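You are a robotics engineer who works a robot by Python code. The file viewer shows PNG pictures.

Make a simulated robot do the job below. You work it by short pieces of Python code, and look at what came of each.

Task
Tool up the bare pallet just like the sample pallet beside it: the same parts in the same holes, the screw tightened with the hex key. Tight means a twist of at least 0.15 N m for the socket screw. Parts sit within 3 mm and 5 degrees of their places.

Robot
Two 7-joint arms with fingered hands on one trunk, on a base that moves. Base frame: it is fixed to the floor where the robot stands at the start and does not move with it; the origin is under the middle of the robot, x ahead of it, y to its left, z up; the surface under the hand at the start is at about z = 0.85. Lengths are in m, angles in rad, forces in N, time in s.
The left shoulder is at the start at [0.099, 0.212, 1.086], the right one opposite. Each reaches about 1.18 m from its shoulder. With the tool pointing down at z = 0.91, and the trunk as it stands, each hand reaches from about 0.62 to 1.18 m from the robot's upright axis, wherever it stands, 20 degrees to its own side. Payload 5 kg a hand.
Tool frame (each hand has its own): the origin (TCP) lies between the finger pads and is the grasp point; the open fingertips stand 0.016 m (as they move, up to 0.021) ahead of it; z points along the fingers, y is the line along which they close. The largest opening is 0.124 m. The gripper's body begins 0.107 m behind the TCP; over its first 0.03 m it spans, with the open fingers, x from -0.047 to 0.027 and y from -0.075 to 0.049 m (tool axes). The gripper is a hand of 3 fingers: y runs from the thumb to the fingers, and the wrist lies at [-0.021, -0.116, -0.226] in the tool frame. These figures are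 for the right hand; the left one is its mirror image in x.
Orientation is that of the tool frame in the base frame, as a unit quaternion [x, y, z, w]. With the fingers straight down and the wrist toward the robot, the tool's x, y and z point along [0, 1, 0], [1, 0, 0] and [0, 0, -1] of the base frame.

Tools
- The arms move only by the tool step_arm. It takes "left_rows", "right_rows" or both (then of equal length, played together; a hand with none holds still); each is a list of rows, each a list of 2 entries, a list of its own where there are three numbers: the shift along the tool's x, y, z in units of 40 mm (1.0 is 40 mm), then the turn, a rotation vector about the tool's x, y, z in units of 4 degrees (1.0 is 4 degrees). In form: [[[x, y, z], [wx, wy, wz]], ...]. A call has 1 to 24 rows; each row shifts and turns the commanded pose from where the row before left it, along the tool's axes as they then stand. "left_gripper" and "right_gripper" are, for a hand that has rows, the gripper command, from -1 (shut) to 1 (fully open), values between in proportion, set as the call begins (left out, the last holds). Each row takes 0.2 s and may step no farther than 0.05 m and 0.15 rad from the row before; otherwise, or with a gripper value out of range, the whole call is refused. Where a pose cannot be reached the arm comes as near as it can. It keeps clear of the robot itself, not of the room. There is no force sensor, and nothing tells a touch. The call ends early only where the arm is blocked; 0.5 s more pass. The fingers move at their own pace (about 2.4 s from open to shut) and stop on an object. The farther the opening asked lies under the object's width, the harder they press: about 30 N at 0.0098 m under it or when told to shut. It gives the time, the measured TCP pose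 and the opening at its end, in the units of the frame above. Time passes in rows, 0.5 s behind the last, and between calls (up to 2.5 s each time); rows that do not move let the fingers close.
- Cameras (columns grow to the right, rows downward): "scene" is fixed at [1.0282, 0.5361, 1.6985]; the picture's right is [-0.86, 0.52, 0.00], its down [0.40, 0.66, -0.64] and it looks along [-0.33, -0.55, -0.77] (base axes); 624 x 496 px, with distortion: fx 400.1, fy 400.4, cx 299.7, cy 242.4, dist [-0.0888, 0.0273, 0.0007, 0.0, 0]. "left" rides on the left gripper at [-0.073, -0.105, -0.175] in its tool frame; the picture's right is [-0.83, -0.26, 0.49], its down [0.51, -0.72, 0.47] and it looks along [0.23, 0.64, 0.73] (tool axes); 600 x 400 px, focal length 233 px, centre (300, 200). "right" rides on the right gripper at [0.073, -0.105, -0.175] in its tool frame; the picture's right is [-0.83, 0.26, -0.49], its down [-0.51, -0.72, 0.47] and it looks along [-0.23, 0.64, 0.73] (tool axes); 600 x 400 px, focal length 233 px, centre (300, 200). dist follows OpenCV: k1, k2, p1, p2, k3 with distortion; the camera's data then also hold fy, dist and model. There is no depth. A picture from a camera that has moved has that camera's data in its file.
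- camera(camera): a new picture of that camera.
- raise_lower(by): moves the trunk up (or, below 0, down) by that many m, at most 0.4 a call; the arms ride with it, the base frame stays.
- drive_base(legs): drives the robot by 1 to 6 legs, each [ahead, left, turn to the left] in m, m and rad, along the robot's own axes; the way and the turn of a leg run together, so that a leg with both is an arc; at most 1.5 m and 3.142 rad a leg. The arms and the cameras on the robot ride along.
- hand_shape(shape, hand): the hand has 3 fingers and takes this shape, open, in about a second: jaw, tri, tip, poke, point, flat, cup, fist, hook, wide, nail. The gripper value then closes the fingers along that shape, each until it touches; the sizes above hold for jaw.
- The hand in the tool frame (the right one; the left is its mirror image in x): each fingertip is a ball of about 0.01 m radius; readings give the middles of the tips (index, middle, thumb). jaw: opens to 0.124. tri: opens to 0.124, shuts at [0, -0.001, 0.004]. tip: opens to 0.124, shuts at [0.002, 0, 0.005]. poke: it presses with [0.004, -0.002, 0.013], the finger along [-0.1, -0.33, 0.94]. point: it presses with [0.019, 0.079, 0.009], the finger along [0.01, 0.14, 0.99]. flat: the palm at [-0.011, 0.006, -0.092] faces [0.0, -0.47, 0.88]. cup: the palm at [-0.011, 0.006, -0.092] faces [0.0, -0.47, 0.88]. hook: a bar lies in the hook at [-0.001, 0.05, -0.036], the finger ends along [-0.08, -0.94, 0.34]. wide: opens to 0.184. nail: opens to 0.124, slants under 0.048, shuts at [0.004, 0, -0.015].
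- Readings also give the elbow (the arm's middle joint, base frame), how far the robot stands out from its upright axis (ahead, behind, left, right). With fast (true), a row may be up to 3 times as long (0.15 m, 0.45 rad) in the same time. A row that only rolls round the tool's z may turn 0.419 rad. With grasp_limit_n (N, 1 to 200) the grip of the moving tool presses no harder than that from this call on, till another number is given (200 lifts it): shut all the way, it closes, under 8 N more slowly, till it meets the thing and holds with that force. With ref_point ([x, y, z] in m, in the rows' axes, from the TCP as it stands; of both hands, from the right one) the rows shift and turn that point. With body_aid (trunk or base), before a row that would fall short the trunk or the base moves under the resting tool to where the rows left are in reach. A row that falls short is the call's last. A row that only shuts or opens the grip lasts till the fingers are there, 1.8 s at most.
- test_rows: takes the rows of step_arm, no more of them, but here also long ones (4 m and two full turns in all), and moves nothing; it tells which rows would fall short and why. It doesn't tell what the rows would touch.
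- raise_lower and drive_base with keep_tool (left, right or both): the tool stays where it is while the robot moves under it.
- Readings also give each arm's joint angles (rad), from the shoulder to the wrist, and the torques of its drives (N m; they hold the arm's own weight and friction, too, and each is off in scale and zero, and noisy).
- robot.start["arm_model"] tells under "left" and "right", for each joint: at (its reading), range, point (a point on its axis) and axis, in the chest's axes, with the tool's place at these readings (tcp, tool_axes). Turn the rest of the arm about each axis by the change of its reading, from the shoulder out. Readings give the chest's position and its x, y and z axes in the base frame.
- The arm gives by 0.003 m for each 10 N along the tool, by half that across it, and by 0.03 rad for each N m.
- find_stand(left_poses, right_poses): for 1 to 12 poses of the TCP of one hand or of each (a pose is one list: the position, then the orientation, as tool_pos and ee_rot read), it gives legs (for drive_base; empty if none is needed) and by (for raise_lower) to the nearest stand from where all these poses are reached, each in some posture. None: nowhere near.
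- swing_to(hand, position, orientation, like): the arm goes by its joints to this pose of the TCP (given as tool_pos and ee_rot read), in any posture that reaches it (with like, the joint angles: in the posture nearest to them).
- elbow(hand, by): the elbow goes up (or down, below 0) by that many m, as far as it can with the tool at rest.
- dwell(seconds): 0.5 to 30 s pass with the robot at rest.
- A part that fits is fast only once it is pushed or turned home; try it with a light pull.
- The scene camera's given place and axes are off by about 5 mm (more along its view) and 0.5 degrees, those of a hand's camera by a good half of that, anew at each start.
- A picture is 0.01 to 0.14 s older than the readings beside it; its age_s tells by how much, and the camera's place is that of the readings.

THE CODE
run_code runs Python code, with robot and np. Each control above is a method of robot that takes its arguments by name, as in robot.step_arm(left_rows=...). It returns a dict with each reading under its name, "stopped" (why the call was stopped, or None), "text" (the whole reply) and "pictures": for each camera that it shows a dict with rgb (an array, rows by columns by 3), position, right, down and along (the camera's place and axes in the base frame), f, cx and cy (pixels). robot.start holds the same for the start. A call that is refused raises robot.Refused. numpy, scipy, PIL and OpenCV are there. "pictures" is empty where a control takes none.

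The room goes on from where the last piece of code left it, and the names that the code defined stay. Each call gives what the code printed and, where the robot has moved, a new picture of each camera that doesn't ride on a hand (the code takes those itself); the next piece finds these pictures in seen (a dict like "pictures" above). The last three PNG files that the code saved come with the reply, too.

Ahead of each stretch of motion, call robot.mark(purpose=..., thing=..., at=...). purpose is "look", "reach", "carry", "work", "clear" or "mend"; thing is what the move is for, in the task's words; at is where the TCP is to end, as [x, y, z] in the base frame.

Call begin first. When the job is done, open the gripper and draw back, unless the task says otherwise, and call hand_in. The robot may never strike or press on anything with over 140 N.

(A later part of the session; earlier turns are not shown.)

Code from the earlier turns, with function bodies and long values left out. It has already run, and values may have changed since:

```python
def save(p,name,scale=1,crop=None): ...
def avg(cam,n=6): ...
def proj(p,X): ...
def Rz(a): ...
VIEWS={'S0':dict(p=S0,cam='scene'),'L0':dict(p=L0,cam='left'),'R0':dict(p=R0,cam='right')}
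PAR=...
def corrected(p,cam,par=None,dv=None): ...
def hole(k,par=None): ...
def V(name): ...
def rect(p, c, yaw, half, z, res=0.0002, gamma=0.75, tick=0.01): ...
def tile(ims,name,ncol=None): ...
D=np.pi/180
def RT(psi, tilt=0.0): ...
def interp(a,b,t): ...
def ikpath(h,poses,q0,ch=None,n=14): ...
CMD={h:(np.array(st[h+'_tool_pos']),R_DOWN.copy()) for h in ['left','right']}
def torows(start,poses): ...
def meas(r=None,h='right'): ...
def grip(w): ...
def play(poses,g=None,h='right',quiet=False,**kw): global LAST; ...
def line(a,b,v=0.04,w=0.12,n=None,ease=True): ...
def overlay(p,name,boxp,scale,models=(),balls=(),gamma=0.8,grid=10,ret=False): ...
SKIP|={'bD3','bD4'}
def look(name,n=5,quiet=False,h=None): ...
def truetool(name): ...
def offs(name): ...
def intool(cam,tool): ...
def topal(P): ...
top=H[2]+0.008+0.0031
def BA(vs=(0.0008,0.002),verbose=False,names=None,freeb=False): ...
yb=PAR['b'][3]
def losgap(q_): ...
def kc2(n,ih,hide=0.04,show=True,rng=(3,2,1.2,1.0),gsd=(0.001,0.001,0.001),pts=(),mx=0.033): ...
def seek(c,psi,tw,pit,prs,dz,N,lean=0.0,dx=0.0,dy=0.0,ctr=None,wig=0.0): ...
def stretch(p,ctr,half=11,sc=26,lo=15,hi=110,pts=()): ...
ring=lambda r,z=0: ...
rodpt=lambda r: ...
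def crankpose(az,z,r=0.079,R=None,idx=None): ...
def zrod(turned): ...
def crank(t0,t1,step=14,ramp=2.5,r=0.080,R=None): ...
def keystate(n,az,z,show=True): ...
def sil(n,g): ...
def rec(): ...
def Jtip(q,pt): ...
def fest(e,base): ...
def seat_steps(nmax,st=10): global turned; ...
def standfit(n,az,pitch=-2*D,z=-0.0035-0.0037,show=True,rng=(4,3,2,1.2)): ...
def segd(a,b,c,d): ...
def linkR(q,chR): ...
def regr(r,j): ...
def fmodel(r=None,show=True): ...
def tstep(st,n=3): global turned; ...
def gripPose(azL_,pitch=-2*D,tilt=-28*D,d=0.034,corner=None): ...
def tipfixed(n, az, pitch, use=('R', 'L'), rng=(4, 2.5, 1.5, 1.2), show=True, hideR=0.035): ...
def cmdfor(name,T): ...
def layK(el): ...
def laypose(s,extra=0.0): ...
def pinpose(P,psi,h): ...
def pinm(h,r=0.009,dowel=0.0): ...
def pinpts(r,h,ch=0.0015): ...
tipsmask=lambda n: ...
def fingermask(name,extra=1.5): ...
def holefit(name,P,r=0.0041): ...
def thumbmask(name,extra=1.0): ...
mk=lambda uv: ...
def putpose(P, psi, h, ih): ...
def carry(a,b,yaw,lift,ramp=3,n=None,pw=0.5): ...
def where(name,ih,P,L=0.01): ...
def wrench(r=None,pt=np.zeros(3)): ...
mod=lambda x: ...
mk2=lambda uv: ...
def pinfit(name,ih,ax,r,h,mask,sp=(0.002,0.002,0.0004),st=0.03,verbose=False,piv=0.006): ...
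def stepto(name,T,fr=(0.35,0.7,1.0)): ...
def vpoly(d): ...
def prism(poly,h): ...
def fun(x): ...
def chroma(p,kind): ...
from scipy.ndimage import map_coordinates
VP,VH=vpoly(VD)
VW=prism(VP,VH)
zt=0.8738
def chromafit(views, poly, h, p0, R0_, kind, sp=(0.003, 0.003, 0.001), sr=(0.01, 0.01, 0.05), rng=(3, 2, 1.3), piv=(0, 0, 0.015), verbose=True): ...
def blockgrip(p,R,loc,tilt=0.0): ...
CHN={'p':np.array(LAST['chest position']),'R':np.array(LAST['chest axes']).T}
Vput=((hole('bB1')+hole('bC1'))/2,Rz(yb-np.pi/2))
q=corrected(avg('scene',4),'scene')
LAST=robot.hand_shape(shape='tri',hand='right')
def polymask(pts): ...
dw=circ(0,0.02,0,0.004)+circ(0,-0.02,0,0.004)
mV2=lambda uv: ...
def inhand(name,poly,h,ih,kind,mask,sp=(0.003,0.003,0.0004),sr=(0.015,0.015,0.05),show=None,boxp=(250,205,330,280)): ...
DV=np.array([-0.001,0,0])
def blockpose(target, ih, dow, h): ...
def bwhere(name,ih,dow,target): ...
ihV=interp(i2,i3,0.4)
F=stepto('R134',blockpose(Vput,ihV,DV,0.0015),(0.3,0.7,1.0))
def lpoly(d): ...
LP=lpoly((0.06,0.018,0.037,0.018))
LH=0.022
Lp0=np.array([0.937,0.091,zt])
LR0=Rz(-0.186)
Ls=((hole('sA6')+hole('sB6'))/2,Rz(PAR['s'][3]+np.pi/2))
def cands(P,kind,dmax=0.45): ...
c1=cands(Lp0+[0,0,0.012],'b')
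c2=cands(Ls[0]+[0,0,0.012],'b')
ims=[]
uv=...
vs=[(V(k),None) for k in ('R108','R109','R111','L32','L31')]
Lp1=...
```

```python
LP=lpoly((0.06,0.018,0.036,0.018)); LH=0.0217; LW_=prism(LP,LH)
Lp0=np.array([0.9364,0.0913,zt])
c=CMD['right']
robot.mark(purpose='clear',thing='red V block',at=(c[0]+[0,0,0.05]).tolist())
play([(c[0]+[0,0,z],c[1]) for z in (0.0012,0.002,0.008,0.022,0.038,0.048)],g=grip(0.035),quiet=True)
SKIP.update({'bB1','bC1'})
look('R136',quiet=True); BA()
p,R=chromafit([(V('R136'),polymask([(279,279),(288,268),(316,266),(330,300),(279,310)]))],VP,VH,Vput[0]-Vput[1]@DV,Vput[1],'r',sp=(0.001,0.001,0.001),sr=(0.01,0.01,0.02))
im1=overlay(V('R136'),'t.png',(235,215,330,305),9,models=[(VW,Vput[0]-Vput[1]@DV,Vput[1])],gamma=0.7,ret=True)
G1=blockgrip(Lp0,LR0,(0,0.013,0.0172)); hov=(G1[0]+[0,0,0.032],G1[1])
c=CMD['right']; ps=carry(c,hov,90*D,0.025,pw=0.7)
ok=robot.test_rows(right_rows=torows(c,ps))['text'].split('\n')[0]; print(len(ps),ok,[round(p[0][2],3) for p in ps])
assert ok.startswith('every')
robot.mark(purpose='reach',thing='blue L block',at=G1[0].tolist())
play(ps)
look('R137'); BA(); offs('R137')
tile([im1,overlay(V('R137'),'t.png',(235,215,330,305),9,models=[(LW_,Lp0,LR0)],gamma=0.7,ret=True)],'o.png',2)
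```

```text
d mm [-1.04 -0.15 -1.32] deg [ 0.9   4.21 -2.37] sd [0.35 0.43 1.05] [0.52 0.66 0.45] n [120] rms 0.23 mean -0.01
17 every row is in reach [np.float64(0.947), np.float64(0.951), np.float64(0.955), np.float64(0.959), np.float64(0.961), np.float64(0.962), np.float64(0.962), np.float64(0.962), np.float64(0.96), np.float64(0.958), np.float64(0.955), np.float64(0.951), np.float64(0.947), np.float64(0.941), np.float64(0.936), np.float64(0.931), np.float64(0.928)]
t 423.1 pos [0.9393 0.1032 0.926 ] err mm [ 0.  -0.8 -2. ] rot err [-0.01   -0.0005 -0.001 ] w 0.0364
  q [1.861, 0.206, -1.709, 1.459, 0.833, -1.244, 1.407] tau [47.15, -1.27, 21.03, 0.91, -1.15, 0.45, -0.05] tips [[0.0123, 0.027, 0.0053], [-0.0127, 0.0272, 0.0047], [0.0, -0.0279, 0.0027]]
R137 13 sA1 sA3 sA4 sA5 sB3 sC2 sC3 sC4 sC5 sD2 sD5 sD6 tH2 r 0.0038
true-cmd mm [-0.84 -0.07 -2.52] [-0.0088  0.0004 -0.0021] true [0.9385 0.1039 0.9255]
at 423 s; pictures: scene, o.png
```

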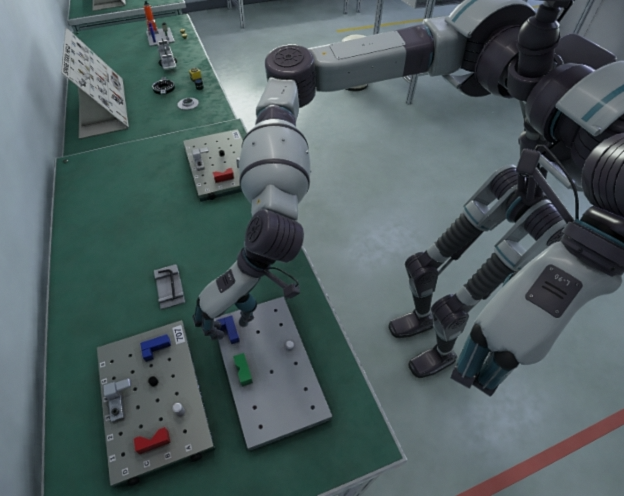

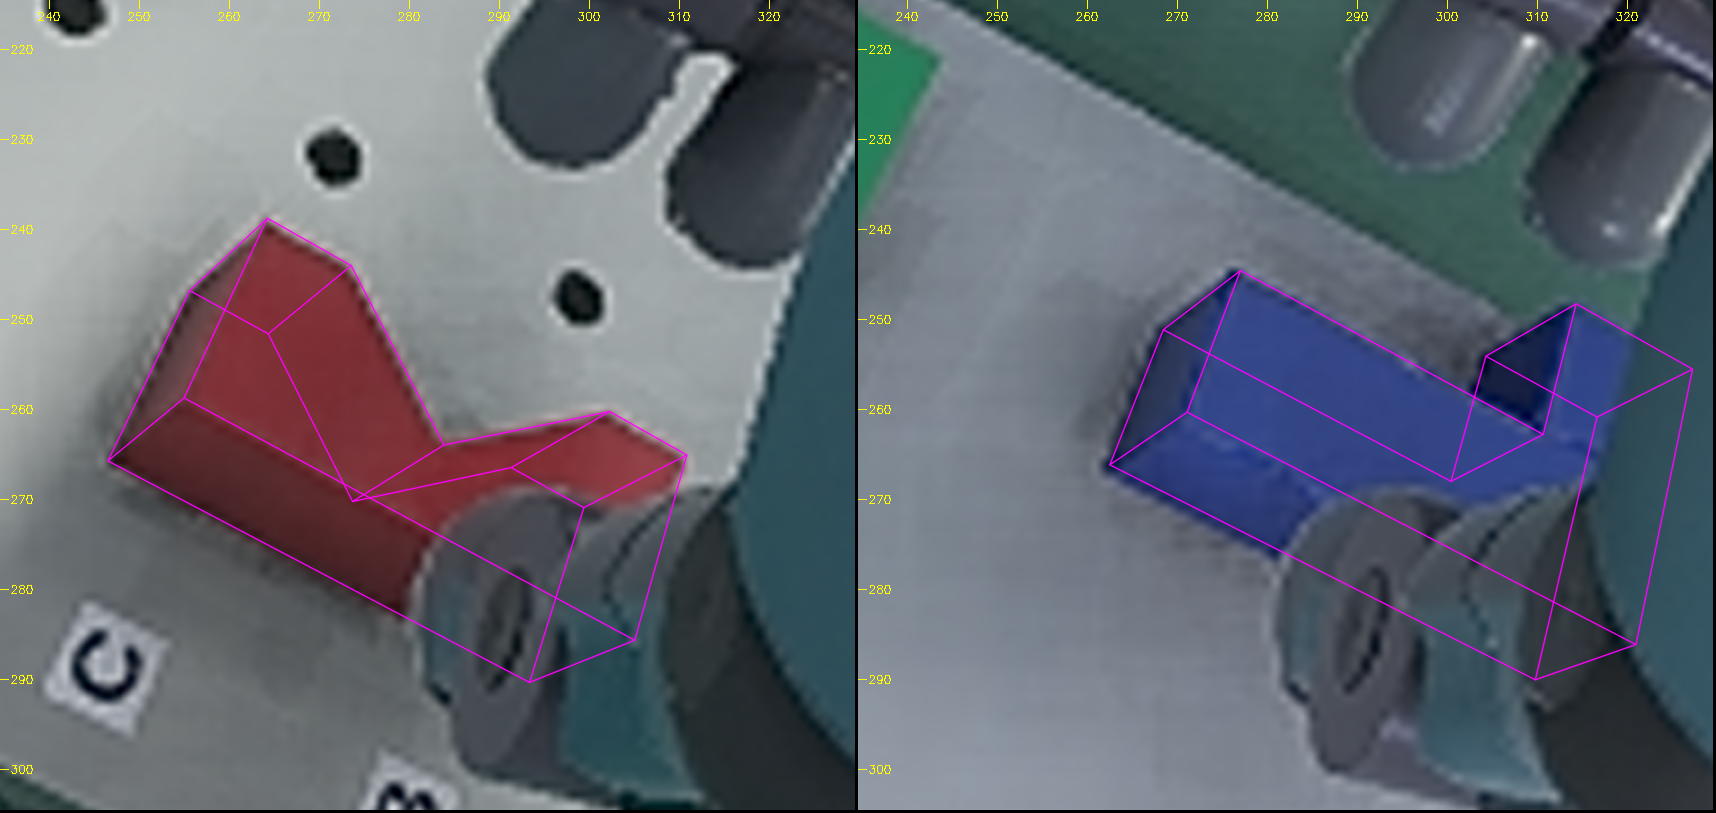

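```python
G1=blockgrip(Lp0,LR0,(0,0.0135,0.0172)); Gc=cmdfor('R137',G1); Gc=(Gc[0]+[0,0,0.0006],Gc[1])
play(line(CMD['right'],Gc,n=5),quiet=True)
m_=meas(); F=wrench(); print('meas',m_[0],'target',G1[0],F)
assert F[2]>-3
play([Gc],g=-1,grasp_limit_n=16)
look('R138',quiet=True); BA(); offs('R138'); print(wrench())
t0_=truetool('R138'); ihL0=(t0_[1].T@(Lp0-t0_[0]),t0_[1].T@LR0); print(ihL0)
Lput=((hole('bA6')+hole('bB6'))/2,Rz(yb+np.pi/2))
if 0.011<LAST['right_grip_width']<0.021:
    c=CMD['right']
    robot.mark(purpose='carry',thing='blue L block to holes A6 and B6',at=blockgrip(*Lput,(0,0.0135,0.0172))[0].tolist())
    play([(c[0]+np.array([0,0,z]),c[1]) for z in (0.003,0.009,0.017,0.03,0.042,0.049)]); print(wrench())
    look('R139',quiet=True); BA(); offs('R139'); t=truetool('R139')
    tile([overlay(V('R138'),'t.png',(250,205,335,290),10,models=[(LW_,Lp0,LR0)],gamma=0.7,ret=True),
      overlay(V('R139'),'t.png',(250,205,335,290),10,models=[(LW_,t[0]+t[1]@ihL0[0],t[1]@ihL0[1]),(dw,Lp0,LR0)],gamma=0.7,ret=True)],'o.png',2)
```

```text
meas [0.9393 0.1054 0.8963] target [0.9394 0.1045 0.896 ] [ 0.7  0.1 -0.4]
t 426.0 pos [0.9395 0.1051 0.8961] err mm [-0.7  0.6 -3. ] rot err [-0.0106 -0.0037  0.0054] w 0.0182
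  q [1.836, 0.199, -1.728, 1.44, 0.803, -1.206, 1.421] tau [47.31, -1.26, 20.53, 2.32, -1.02, 0.42, -0.05] tips [[0.0127, 0.0144, 0.0037], [-0.0123, 0.0149, 0.0047], [-0.0005, -0.0204, 0.0037]]
true-cmd mm [-0.01  0.83 -2.92] [-0.0088 -0.004   0.0026] true [0.9402 0.1054 0.8962]
[-0.3  0.4 -0.2]
(array([-0.0146, -0.0013,  0.0224]), array([[-0.0047,  1.    ,  0.0008],
       [ 1.    ,  0.0047,  0.0043],
       [ 0.0043,  0.0008, -1.    ]]))
t 427.7 pos [0.9384 0.1043 0.9443] err mm [-1.8 -0.2 -3.8] rot err [-0.0032 -0.0001  0.0041] w 0.0171
  q [1.885, 0.213, -1.702, 1.47, 0.864, -1.243, 1.396] tau [49.77, 0.23, 22.17, 1.17, -1.26, 0.37, 0.02] tips [[0.0127, 0.0144, 0.0037], [-0.0123, 0.0149, 0.0047], [-0.0005, -0.0204, 0.0037]]
[-0.1 -0.3  2.3]
true-cmd mm [-1.    0.67 -3.4 ] [-0.0033  0.001   0.0033] true [0.9392 0.1052 0.9447]
at 428 s; pictures: scene, o.png
```

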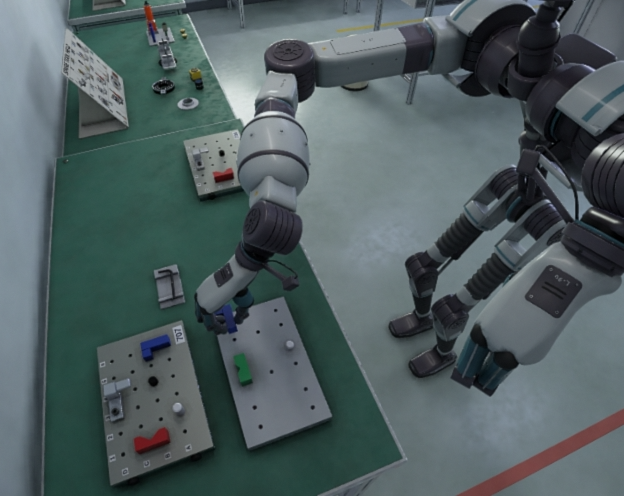

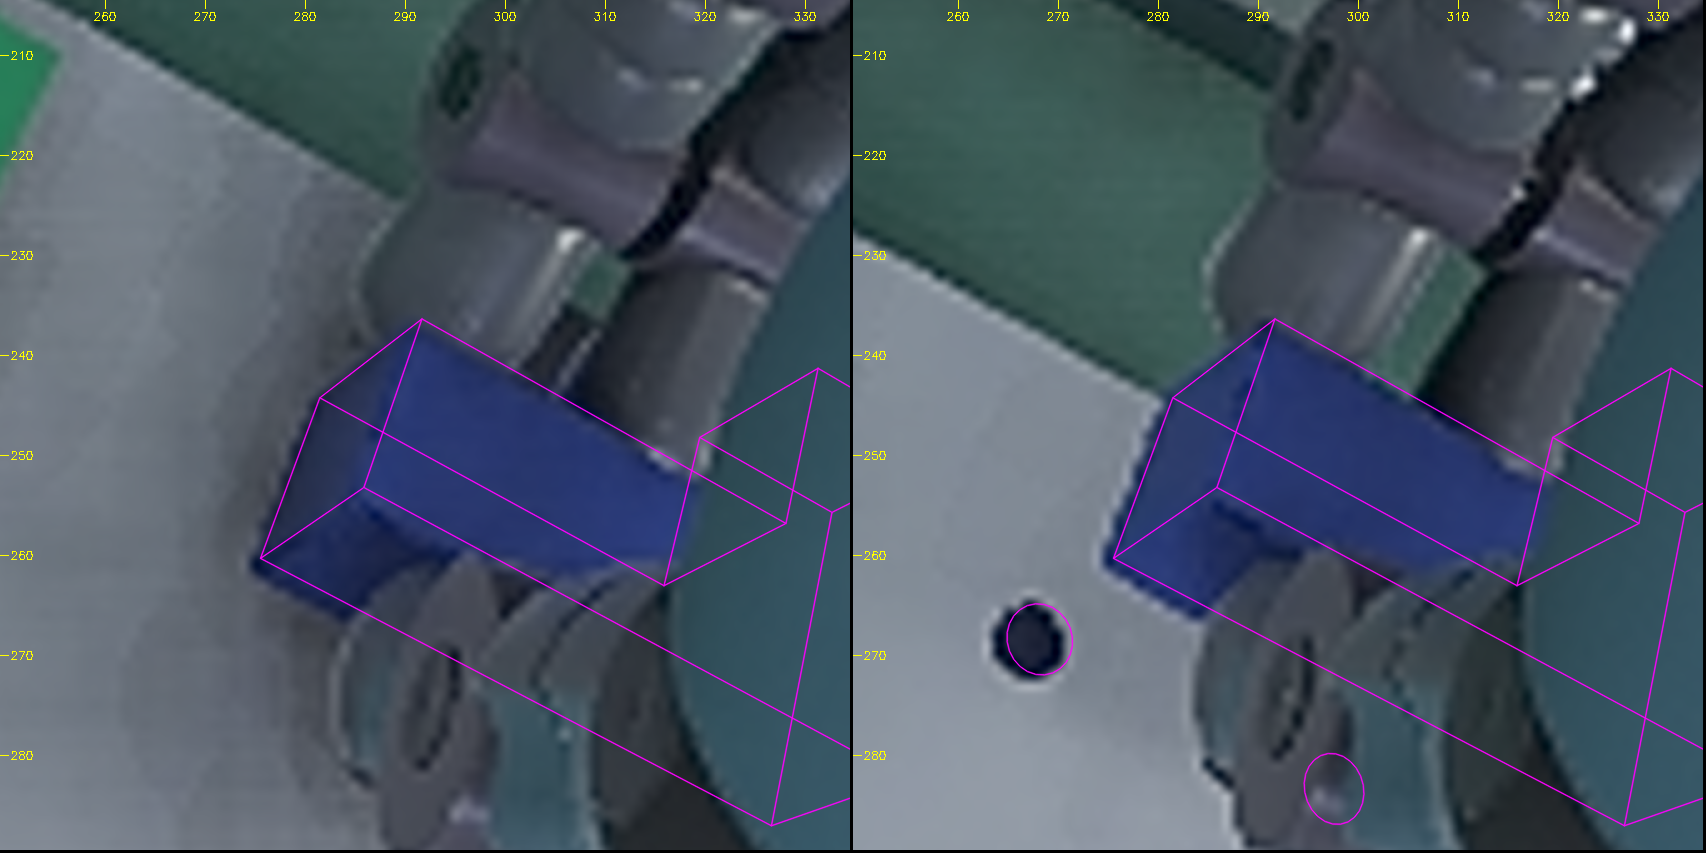

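```python
mL=polymask([(283,269),(292,257),(312,256),(313,240),(345,230),(345,300),(280,300)])
xh=holefit('R139',Lp0+LR0@np.array([0,0.02,0])); dh=np.r_[xh[:2],zt]-Lp0-LR0@np.array([0,0.02,0]); print('hole - model',LR0.T@dh*1000)
ihL0=(t0_[1].T@(Lp0+dh-t0_[0]),t0_[1].T@LR0); print(ihL0[0]*1000)
kw=dict(sp=(0.002,0.002,0.0002),sr=(0.004,0.004,0.006),boxp=(260,220,330,280))
j1,im1=inhand('R138',LP,LH,ihL0,'b',mL,show=True,**kw); j2,im2=inhand('R139',LP,LH,ihL0,'b',mL,show=True,**kw)
tile([im1,im2],'o.png',2)
ihL=j2; DL=np.zeros(3)
hov=blockpose(Lput,ihL,DL,0.016); c=CMD['right']
ps=carry(c,hov,90*D,0.04,pw=0.5)
print(len(ps),[(topal(p[0]+p[1]@ihL[0])).round(0).tolist() for p in ps[-9:]])
print(robot.test_rows(right_rows=torows(c,ps))['text'].split('\n')[0], ikpath('right',ps,np.array(LAST['right_joint angles']),CHN)[-1])
```

```text
hole - model [-0.8571  1.0822  0.    ]
[-13.4662  -2.1646  22.3787]
 d mm [-1.15 -0.13 -0.07] deg [ 0.13 -0.03 -0.38] sd [0.13 0.25 0.22] [0.28 0.23 0.53] n [54] rms 0.28 mean -0.13
in hand [-14.62  -2.33  22.31] axes [0.002 1.    0.007] [ 0.001  0.007 -1.   ]
 d mm [-0.2  -0.12 -0.07] deg [ 0.08  0.02 -0.26] sd [0.13 0.22 0.21] [0.25 0.23 0.42] n [56] rms 0.28 mean -0.13
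in hand [-13.66  -2.3   22.31] axes [-0.     1.     0.006] [ 0.     0.006 -1.   ]
22 [[66.0, -17.0, 63.0], [57.0, 26.0, 60.0], [49.0, 66.0, 55.0], [41.0, 102.0, 50.0], [34.0, 135.0, 45.0], [28.0, 164.0, 38.0], [23.0, 185.0, 31.0], [21.0, 196.0, 24.0], [20.0, 200.0, 16.0]]
every row is in reach (array([ 1.5083,  1.1706, -1.2081,  1.1533,  2.0885, -1.509 , -1.6997]), np.float64(4.958728866212006e-16))
at 428 s; pictures: scene, o.png
```

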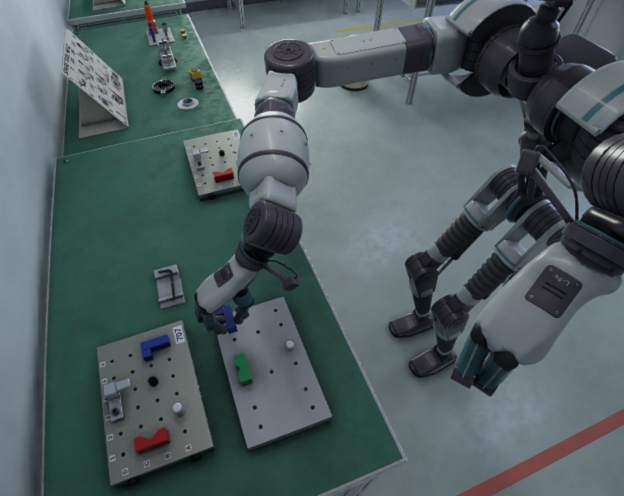

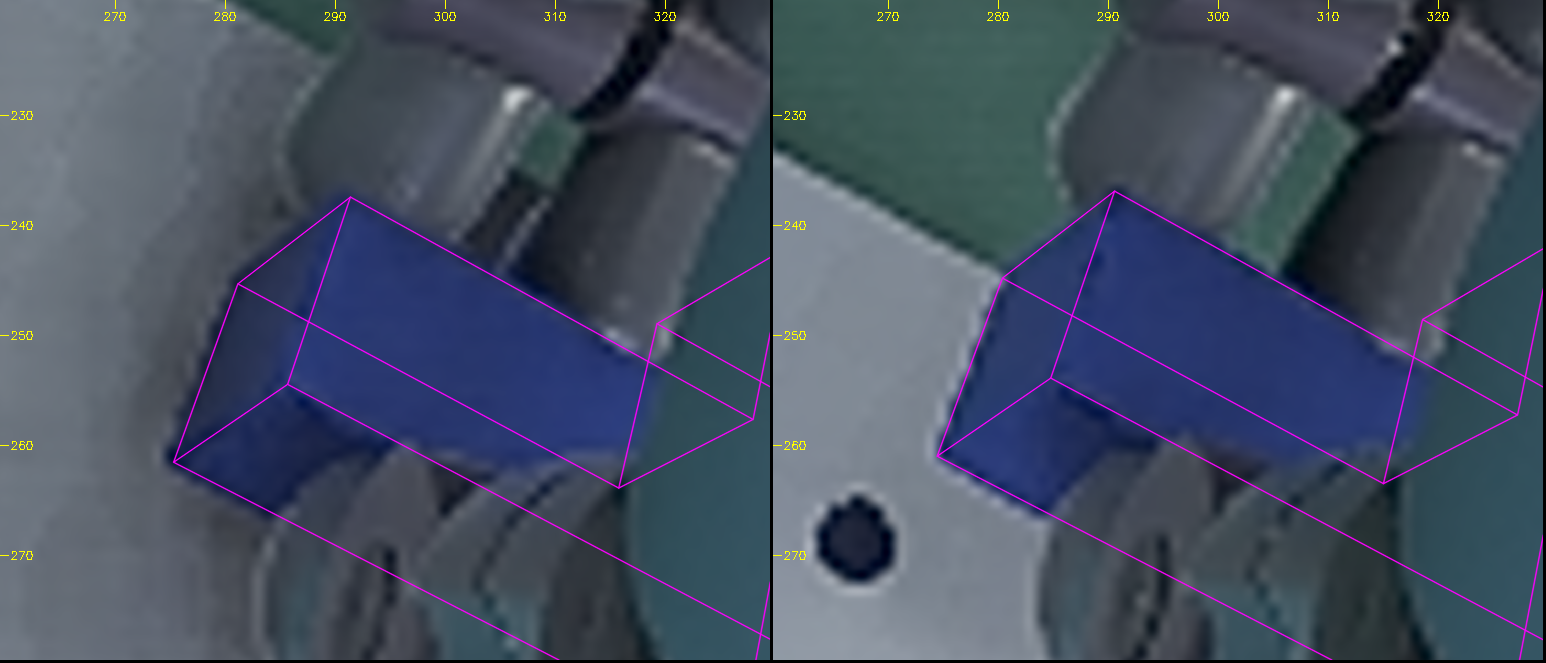

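```python
ihL=(np.array([-0.01355,-0.00225,0.0223]),j2[1])
hov=blockpose(Lput,ihL,DL,0.016); ps=carry(c,hov,90*D,0.052,pw=0.5)
play(ps)
look('R140'); BA(); offs('R140')
j3,im=inhand('R140',LP,LH,ihL,'b',mL,show=True,**kw); bwhere('R140',ihL,DL,Lput); print(wrench())
tile([im,overlay(V('R140'),'t.png',(170,130,400,330),4,models=[(dw,*Lput)],gamma=0.7,ret=True)],'o.png',2)
```

```text
t 432.5 pos [ 0.651  -0.5797  0.9165] err mm [ 0.9 -0.1  0.5] rot err [-0.0057  0.0007 -0.0035] w 0.0171
  q [1.731, 1.187, -1.543, 1.159, 2.218, -1.431, -1.742] tau [34.03, 9.02, 19.11, 0.77, 1.21, -0.26, 0.0] tips [[0.0127, 0.0144, 0.0037], [-0.013, 0.0133, 0.0041], [-0.0005, -0.0204, 0.0037]]
R140 1 bD6 r 0.0038
true-cmd mm [0.6  0.35 0.29] [-0.0034  0.0012 -0.0027] true [ 0.6507 -0.5793  0.9163]
 d mm [-0.19 -0.48 -0.03] deg [0.04 0.04 0.07] sd [0.12 0.2  0.2 ] [0.23 0.23 0.33] n [56] rms 0.17 mean -0.05
in hand [-13.72  -2.74  22.27] axes [-0.001  1.     0.006] [-0.     0.006 -1.   ]
dowel middle - holes (block axes, mm) [ 0.33 -0.5  16.29] deg [ 0.03  0.21 -0.15]
[0.2 0.4 0.3]
at 433 s; pictures: scene, o.png
```

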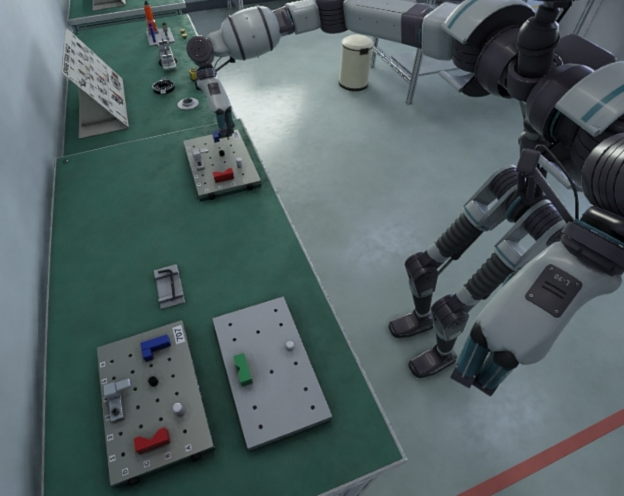

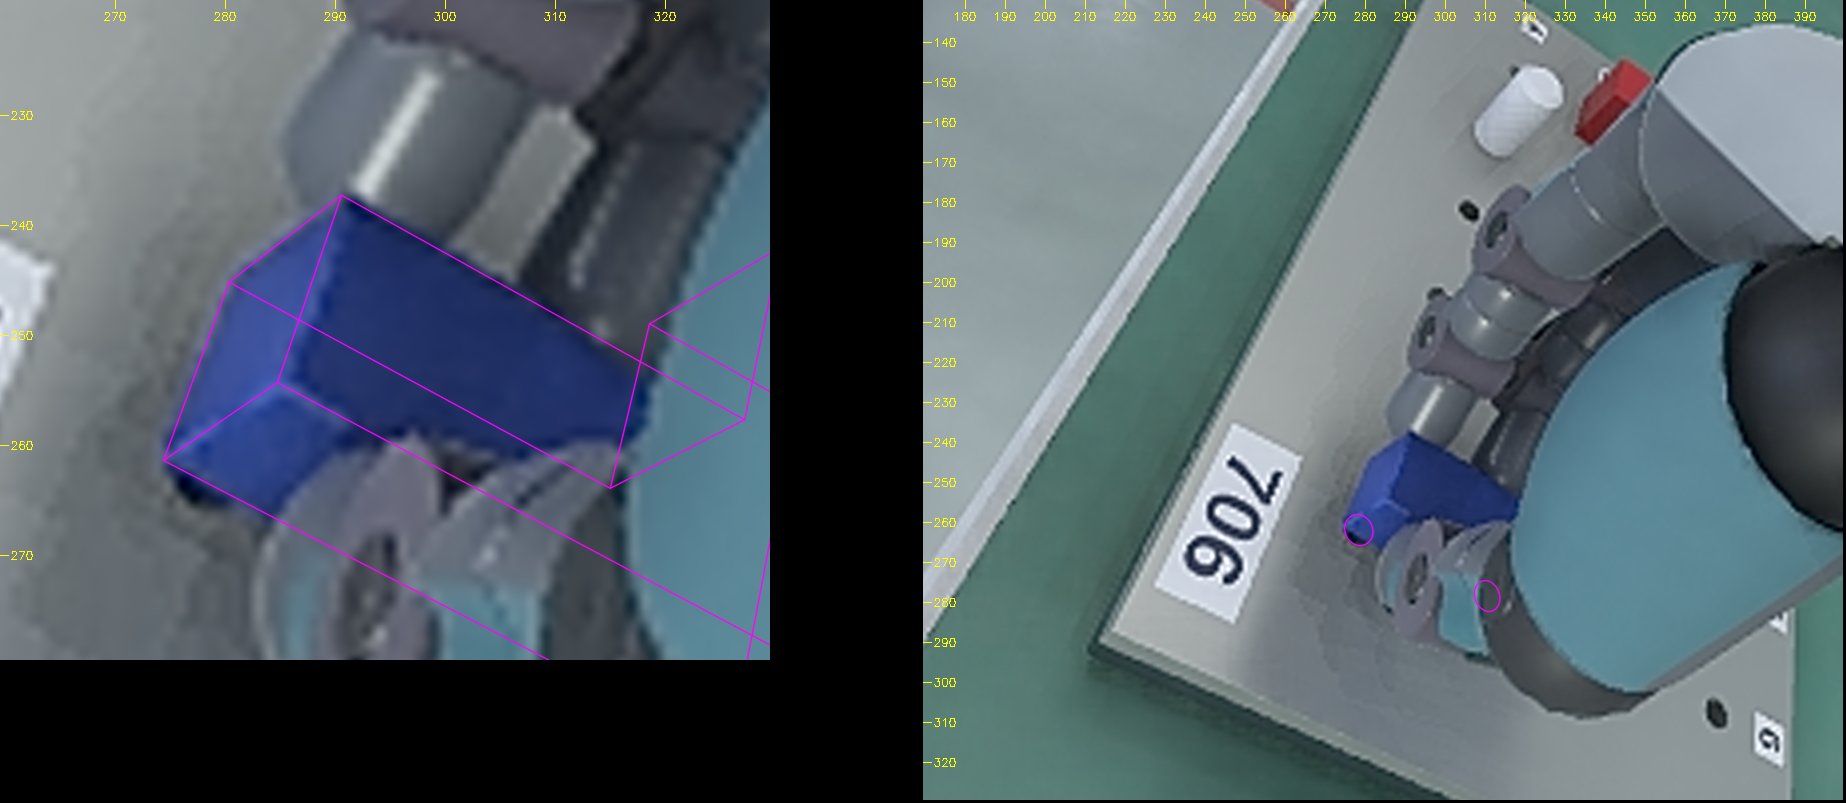

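```python
xh=holefit('R140',hole('bA3')); print('A3 seen - model',Lput[1].T@(np.r_[xh[:2],Lput[0][2]]-hole('bA3'))*1000)
xh=holefit('R140',hole('bD6')); print('D6 seen - model',Lput[1].T@(np.r_[xh[:2],Lput[0][2]]-hole('bD6'))*1000)
for n in ('R138','R139','R140'): inhand(n,LP,LH,ihL,'b',mL,sp=(0.002,0.002,0.0002),sr=(0.004,0.004,0.08))
overlay(V('R140'),'o.png',(262,240,302,275),24,models=[(dw,*Lput)],gamma=0.6)
```

```text
A3 seen - model [0.5554 0.3943 0.    ]
D6 seen - model [0.0975 0.0017 0.    ]
 d mm [-1.1   0.71 -0.06] deg [ 0.09  0.02 -2.56] sd [0.13 0.35 0.21] [0.25 0.23 0.93] n [54] rms 0.20 mean -0.08
in hand [-14.65  -1.56  22.24] axes [0.045 0.999 0.007] [ 0.     0.007 -1.   ]
 d mm [-0.1   0.39 -0.05] deg [ 0.05  0.06 -1.47] sd [0.13 0.32 0.21] [0.23 0.24 0.84] n [56] rms 0.25 mean -0.09
in hand [-13.63  -1.88  22.25] axes [0.026 1.    0.007] [-0.     0.007 -1.   ]
 d mm [-0.17 -0.65 -0.04] deg [0.05 0.03 0.57] sd [0.13 0.33 0.2 ] [0.23 0.23 0.84] n [56] rms 0.17 mean -0.06
in hand [-13.71  -2.91  22.26] axes [-0.01   1.     0.007] [-0.     0.007 -1.   ]
at 433 s; pictures: o.png
```

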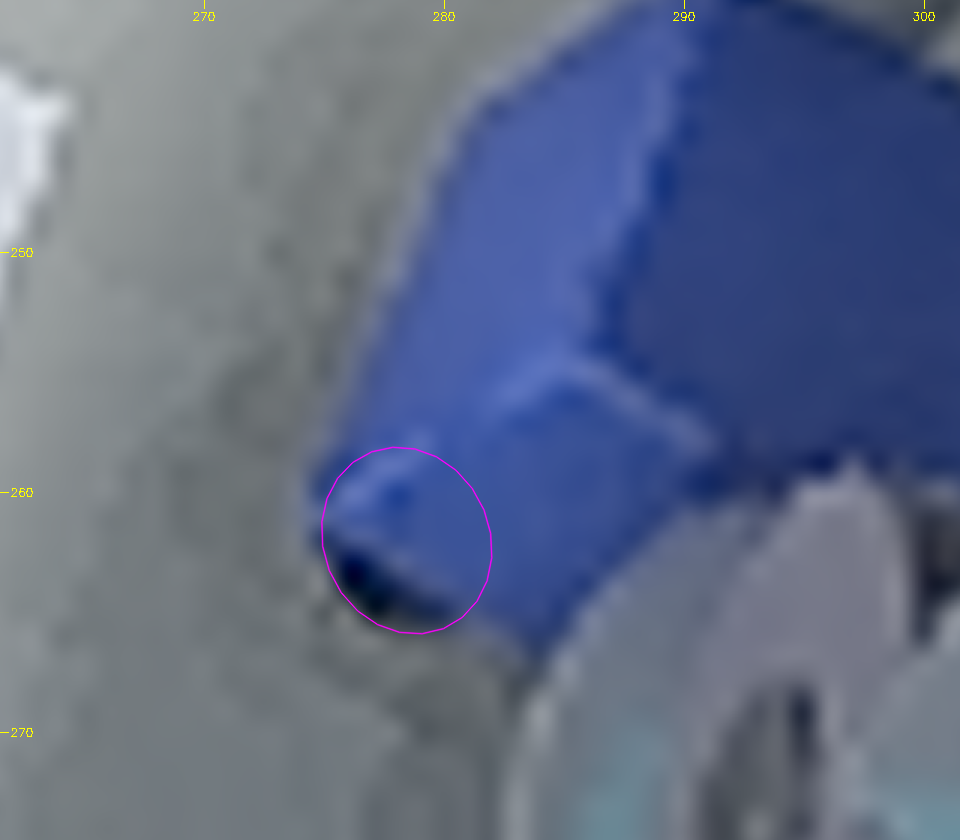

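```python
def edgeoff(name,a,b,n=8):
    t=truetool(name); cam=intool(V(name),t); C=chroma(cam,'b'); out=[]
    for s in np.linspace(0,1,n):
        P=ihL[0]+ihL[1]@(np.array(a)+(np.array(b)-a)*s); u=proj(cam,P)[0]; tg=proj(cam,P+ihL[1]@(np.array(b)-a)*0.02)[0]-u; tg/=np.linalg.norm(tg); nn=np.array([tg[1],-tg[0]])
        o=np.arange(-3,3.01,0.1); pr=np.mean([map_coordinates(C,[u[1]+nn[1]*o+tg[1]*k,u[0]+nn[0]*o+tg[0]*k],order=1) for k in (-1,0,1)],0)
        hi,lo=pr[:6].mean(),pr[-6:].mean(); out.append(o[0]+0.1*(np.clip((pr-lo)/(hi-lo),0,1).sum()-0.5))
    return np.round(out,2)
for n in ('R138','R139','R140'): print(n,edgeoff(n,np.array([0.009,0.027,LH]),np.array([0.009,0.003,LH])))
tile([overlay(V(n),'t.png',(285,228,325,262),15,gamma=0.55,ret=True) for n in ('R138','R139','R140')],'o.png',3)
```

```text
R138 [-0.1  -0.14  0.05  0.07  0.23  0.36  0.05 -0.17]
R139 [-0.06  0.01  0.24  0.02  0.19  0.23 -0.04 -0.52]
R140 [-0.3  -0.18 -0.07 -0.09 -0.26 -0.42 -0.83 -1.11]
at 433 s; pictures: o.png
```

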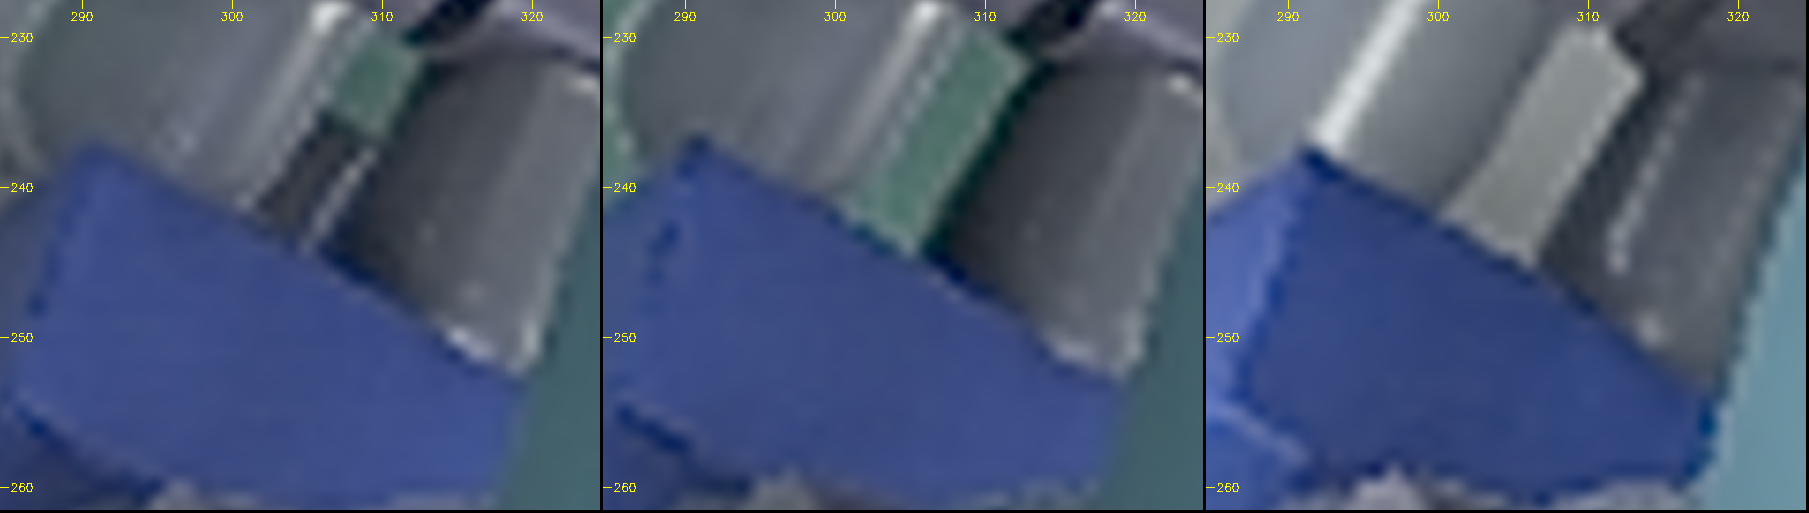

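```python
ihL=(np.array([-0.0136,-0.00335,0.0223]),Rz(2.7*D)@j2[1]); print(ihL[1].round(3))
F=stepto('R140',blockpose(Lput,ihL,DL,0.0108),(0.4,0.8,1.0)); print('F',F,LAST['right_fingertips'])
look('R141'); BA(); offs('R141'); bwhere('R141',ihL,DL,Lput)
F=stepto('R141',blockpose(Lput,ihL,DL,0.0060),(0.2,0.6,1.0)); print('F',F,LAST['right_fingertips'])
look('R142',quiet=True); BA(); offs('R142'); bwhere('R142',ihL,DL,Lput)
t=truetool('R142')
overlay(V('R142'),'o.png',(260,220,330,280),12,models=[(LW_,t[0]+t[1]@ihL[0],t[1]@ihL[1])],gamma=0.7)
```

```text
[[-0.047  0.999  0.   ]
 [ 0.999  0.047  0.006]
 [ 0.006  0.    -1.   ]]
F [0.3 0.  1.4] [[0.0127, 0.0144, 0.0037], [-0.013, 0.0133, 0.0041], [-0.0005, -0.0204, 0.0037]]
R141 1 bD6 r 0.0039
true-cmd mm [ 0.51 -0.39  0.42] [-0.0031 -0.0003  0.0017] true [ 0.6499 -0.5799  0.9109]
dowel middle - holes (block axes, mm) [-0.66 -0.09 10.95] deg [-0.08 -0.03  0.25]
F [-0.2  0.1  1.6] [[0.0127, 0.0144, 0.0037], [-0.013, 0.0133, 0.0041], [-0.0005, -0.0204, 0.0037]]
true-cmd mm [ 0.33 -0.54  0.18] [-0.0044 -0.0001  0.006 ] true [ 0.6498 -0.5793  0.9058]
dowel middle - holes (block axes, mm) [-0.15  0.13  5.76] deg [-0.    0.07  0.24]
at 434 s; pictures: scene, o.png
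```

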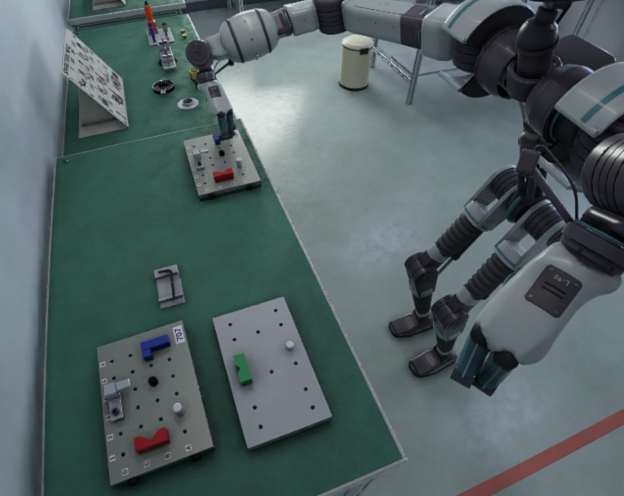

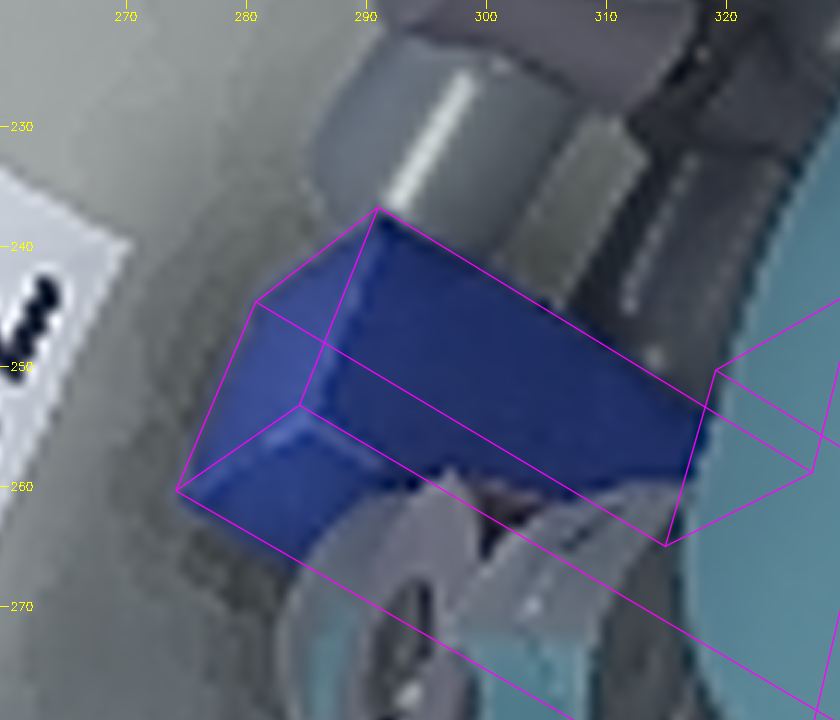

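```python
robot.mark(purpose='work',thing='blue L block: push home in A6 and B6',at=blockpose(Lput,ihL,DL,0)[0].tolist())
F=stepto('R142',blockpose(Lput,ihL,DL,-0.0016),(0.3,0.65,0.9,1.0)); print('F',F,LAST['right_fingertips'])
look('R143',quiet=True); BA(); offs('R143'); bwhere('R143',ihL,DL,Lput)
overlay(V('R143'),'o.png',(260,220,330,280),12,models=[(LW_,*Lput)],gamma=0.7)
```

```text
F [ 0.4  0.7 -3.4] [[0.0124, 0.0162, 0.0056], [-0.0116, 0.0144, 0.0036], [-0.0005, -0.0204, 0.0037]]
true-cmd mm [ 1.06 -0.23  1.75] [-0.0026 -0.0026  0.0004] true [ 0.6507 -0.5788  0.9   ]
dowel middle - holes (block axes, mm) [ 0.41 -0.7   0.  ] deg [-0.12 -0.13 -0.32]
at 435 s; pictures: scene, o.png
```

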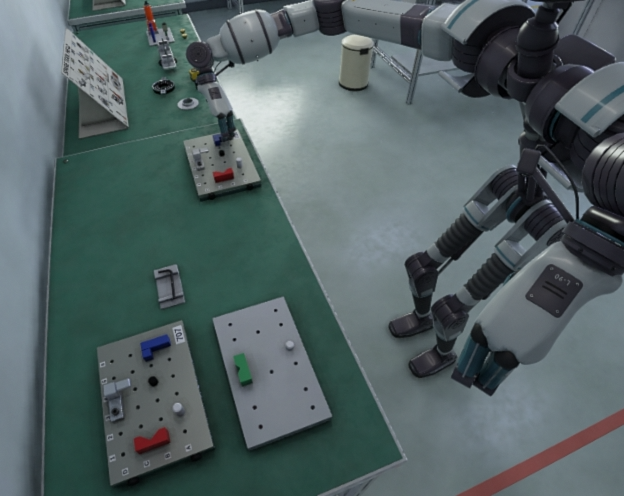

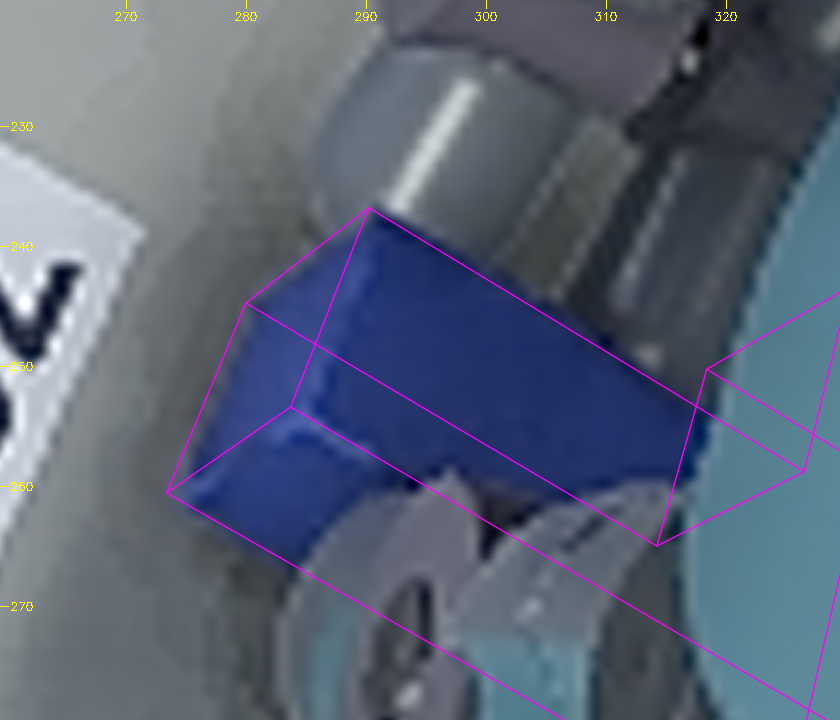

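```python
c=CMD['right']; E=(np.array([0.60,-0.61,1.06]),RT(15*D,0))
up=[(c[0]+[0,0,z],c[1]) for z in (0.0012,0.002,0.008,0.022,0.042)]
b=up[-1]; N=10; s_=np.cumsum(np.r_[0.8,np.ones(N-3),0.6,0.25]); s_/=s_[-1]
rest_=[]
for s in s_:
    u=s*s*(3-2*s)*0.4+0.6*s; p,R=interp(b,E,u); rest_.append((np.r_[p[:2],b[0][2]+(E[0][2]-b[0][2])*np.sin(s*np.pi/2)],R))
ps=up+rest_; rw=torows(c,ps); print(np.max([[np.linalg.norm(r[0]),np.linalg.norm(r[1])] for r in rw],0))
ok=robot.test_rows(right_rows=rw)['text'].split('\n')[0]; print(ok); assert ok.startswith('every')
robot.mark(purpose='clear',thing='blue L block',at=E[0].tolist())
play(ps,g=grip(0.06))
SKIP.update({'bA6','bB6'})
look('R144'); BA(); offs('R144')
def allparts(k):
    yw=PAR[k][3]; hv=lambda n: hole(k+n)
    Vr=Rz(yw-np.pi/2)
    return [(VW,(hv('B1')+hv('C1'))/2-Vr@DV,Vr),(LW_,(hv('A6')+hv('B6'))/2,Rz(yw+np.pi/2)),(pinm(0.0316,r=0.0089),hv('A2'),np.eye(3)),(pinm(0.0151,r=0.0088),hv('B4'),np.eye(3)),(pinm(0.008,r=0.0065),hv('D3')+[0,0,0.012],np.eye(3))]
uv=proj(V('R144'),hole('bB3'))[0].astype(int); print(uv)
overlay(V('R144'),'o.png',(uv[0]-115,uv[1]-100,uv[0]+125,uv[1]+90),6,models=allparts('b'),gamma=0.8,grid=50)
q=corrected(avg('scene',5),'scene')
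def top(k): return rect(q,(hole(k+'B3')+hole(k+'C4'))/2+[0,0,0],PAR[k][3],0.16,PAR[k][2],res=0.0004,tick=1)
save(np.hstack([top('s'),top('b')]),'s.png')
```

```text
[0.5497 2.3064]
every row is in reach
Traceback (most recent call last):
  File "code260", line 10, in <module>
    play(ps,g=grip(0.06))
    ~~~~^^^^^^^^^^^^^^^^^
  File "code19", line 15, in play
    r=robot.step_arm(**a,**kw); first=False; LAST=r
Refused: row 9 steps farther than a row can; nothing moved
at 435 s; pictures: scene
```

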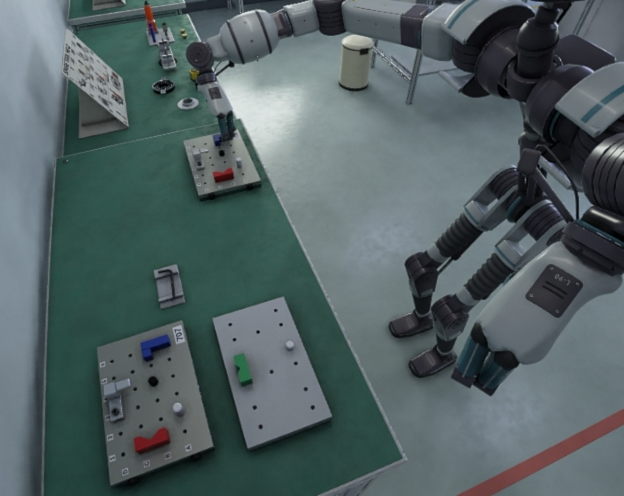

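```python
N=12; s_=np.cumsum(np.r_[0.8,np.ones(N-3),0.6,0.25]); s_/=s_[-1]
rest_=[]
for s in s_:
    u=s*s*(3-2*s)*0.4+0.6*s; p,R=interp(b,E,u); rest_.append((np.r_[p[:2],b[0][2]+(E[0][2]-b[0][2])*np.sin(s*np.pi/2)],R))
ps=up+rest_; rw=torows(c,ps); print(np.max([[np.linalg.norm(r[0]),np.linalg.norm(r[1])] for r in rw],0))
robot.mark(purpose='clear',thing='blue L block',at=E[0].tolist())
play(ps,g=grip(0.07))
SKIP.update({'bA6','bB6'})
look('R144'); BA(); offs('R144')
def allparts(k):
    yw=PAR[k][3]; hv=lambda n: hole(k+n)
    Vr=Rz(yw-np.pi/2)
    return [(VW,(hv('B1')+hv('C1'))/2-Vr@DV,Vr),(LW_,(hv('A6')+hv('B6'))/2,Rz(yw+np.pi/2)),(pinm(0.0316,r=0.0089),hv('A2'),np.eye(3)),(pinm(0.0151,r=0.0088),hv('B4'),np.eye(3)),(pinm(0.008,r=0.0065),hv('D3')+[0,0,0.012],np.eye(3))]
uv=proj(V('R144'),hole('bB3'))[0].astype(int); print(uv)
overlay(V('R144'),'o.png',(uv[0]-115,uv[1]-100,uv[0]+125,uv[1]+90),6,models=allparts('b'),gamma=0.8,grid=50)
q=corrected(avg('scene',5),'scene')
def top(k): return rect(q,(hole(k+'B3')+hole(k+'C4'))/2+[0,0,0],PAR[k][3],0.16,PAR[k][2],res=0.0004,tick=1)
save(np.hstack([top('s'),top('b')]),'s.png')
```

```text
[0.5    1.8747]
t 439.2 pos [ 0.6015 -0.6098  1.0611] err mm [1.5 0.2 1.1] rot err [-0.002  0.004  0.002] w 0.0685
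  q [1.866, 1.574, -1.461, 1.663, 1.843, -0.988, -0.468] tau [19.41, 4.57, 22.13, 0.44, 0.7, 1.15, -0.04] tips [[0.0119, 0.0445, 0.0055], [-0.0122, 0.0441, 0.005], [-0.0002, -0.0455, 0.0036]]
R144 16 bA1 bA3 bA4 bA5 bB2 bB3 bB5 bC2 bC3 bC4 bC5 bC6 bD1 bD2 bD5 bD6 r 0.0038
true-cmd mm [0.63 0.16 1.25] [-0.0023  0.0021  0.0016] true [ 0.6006 -0.6098  1.0612]
[219 188]
at 439 s; pictures: scene, o.png, s.png
```

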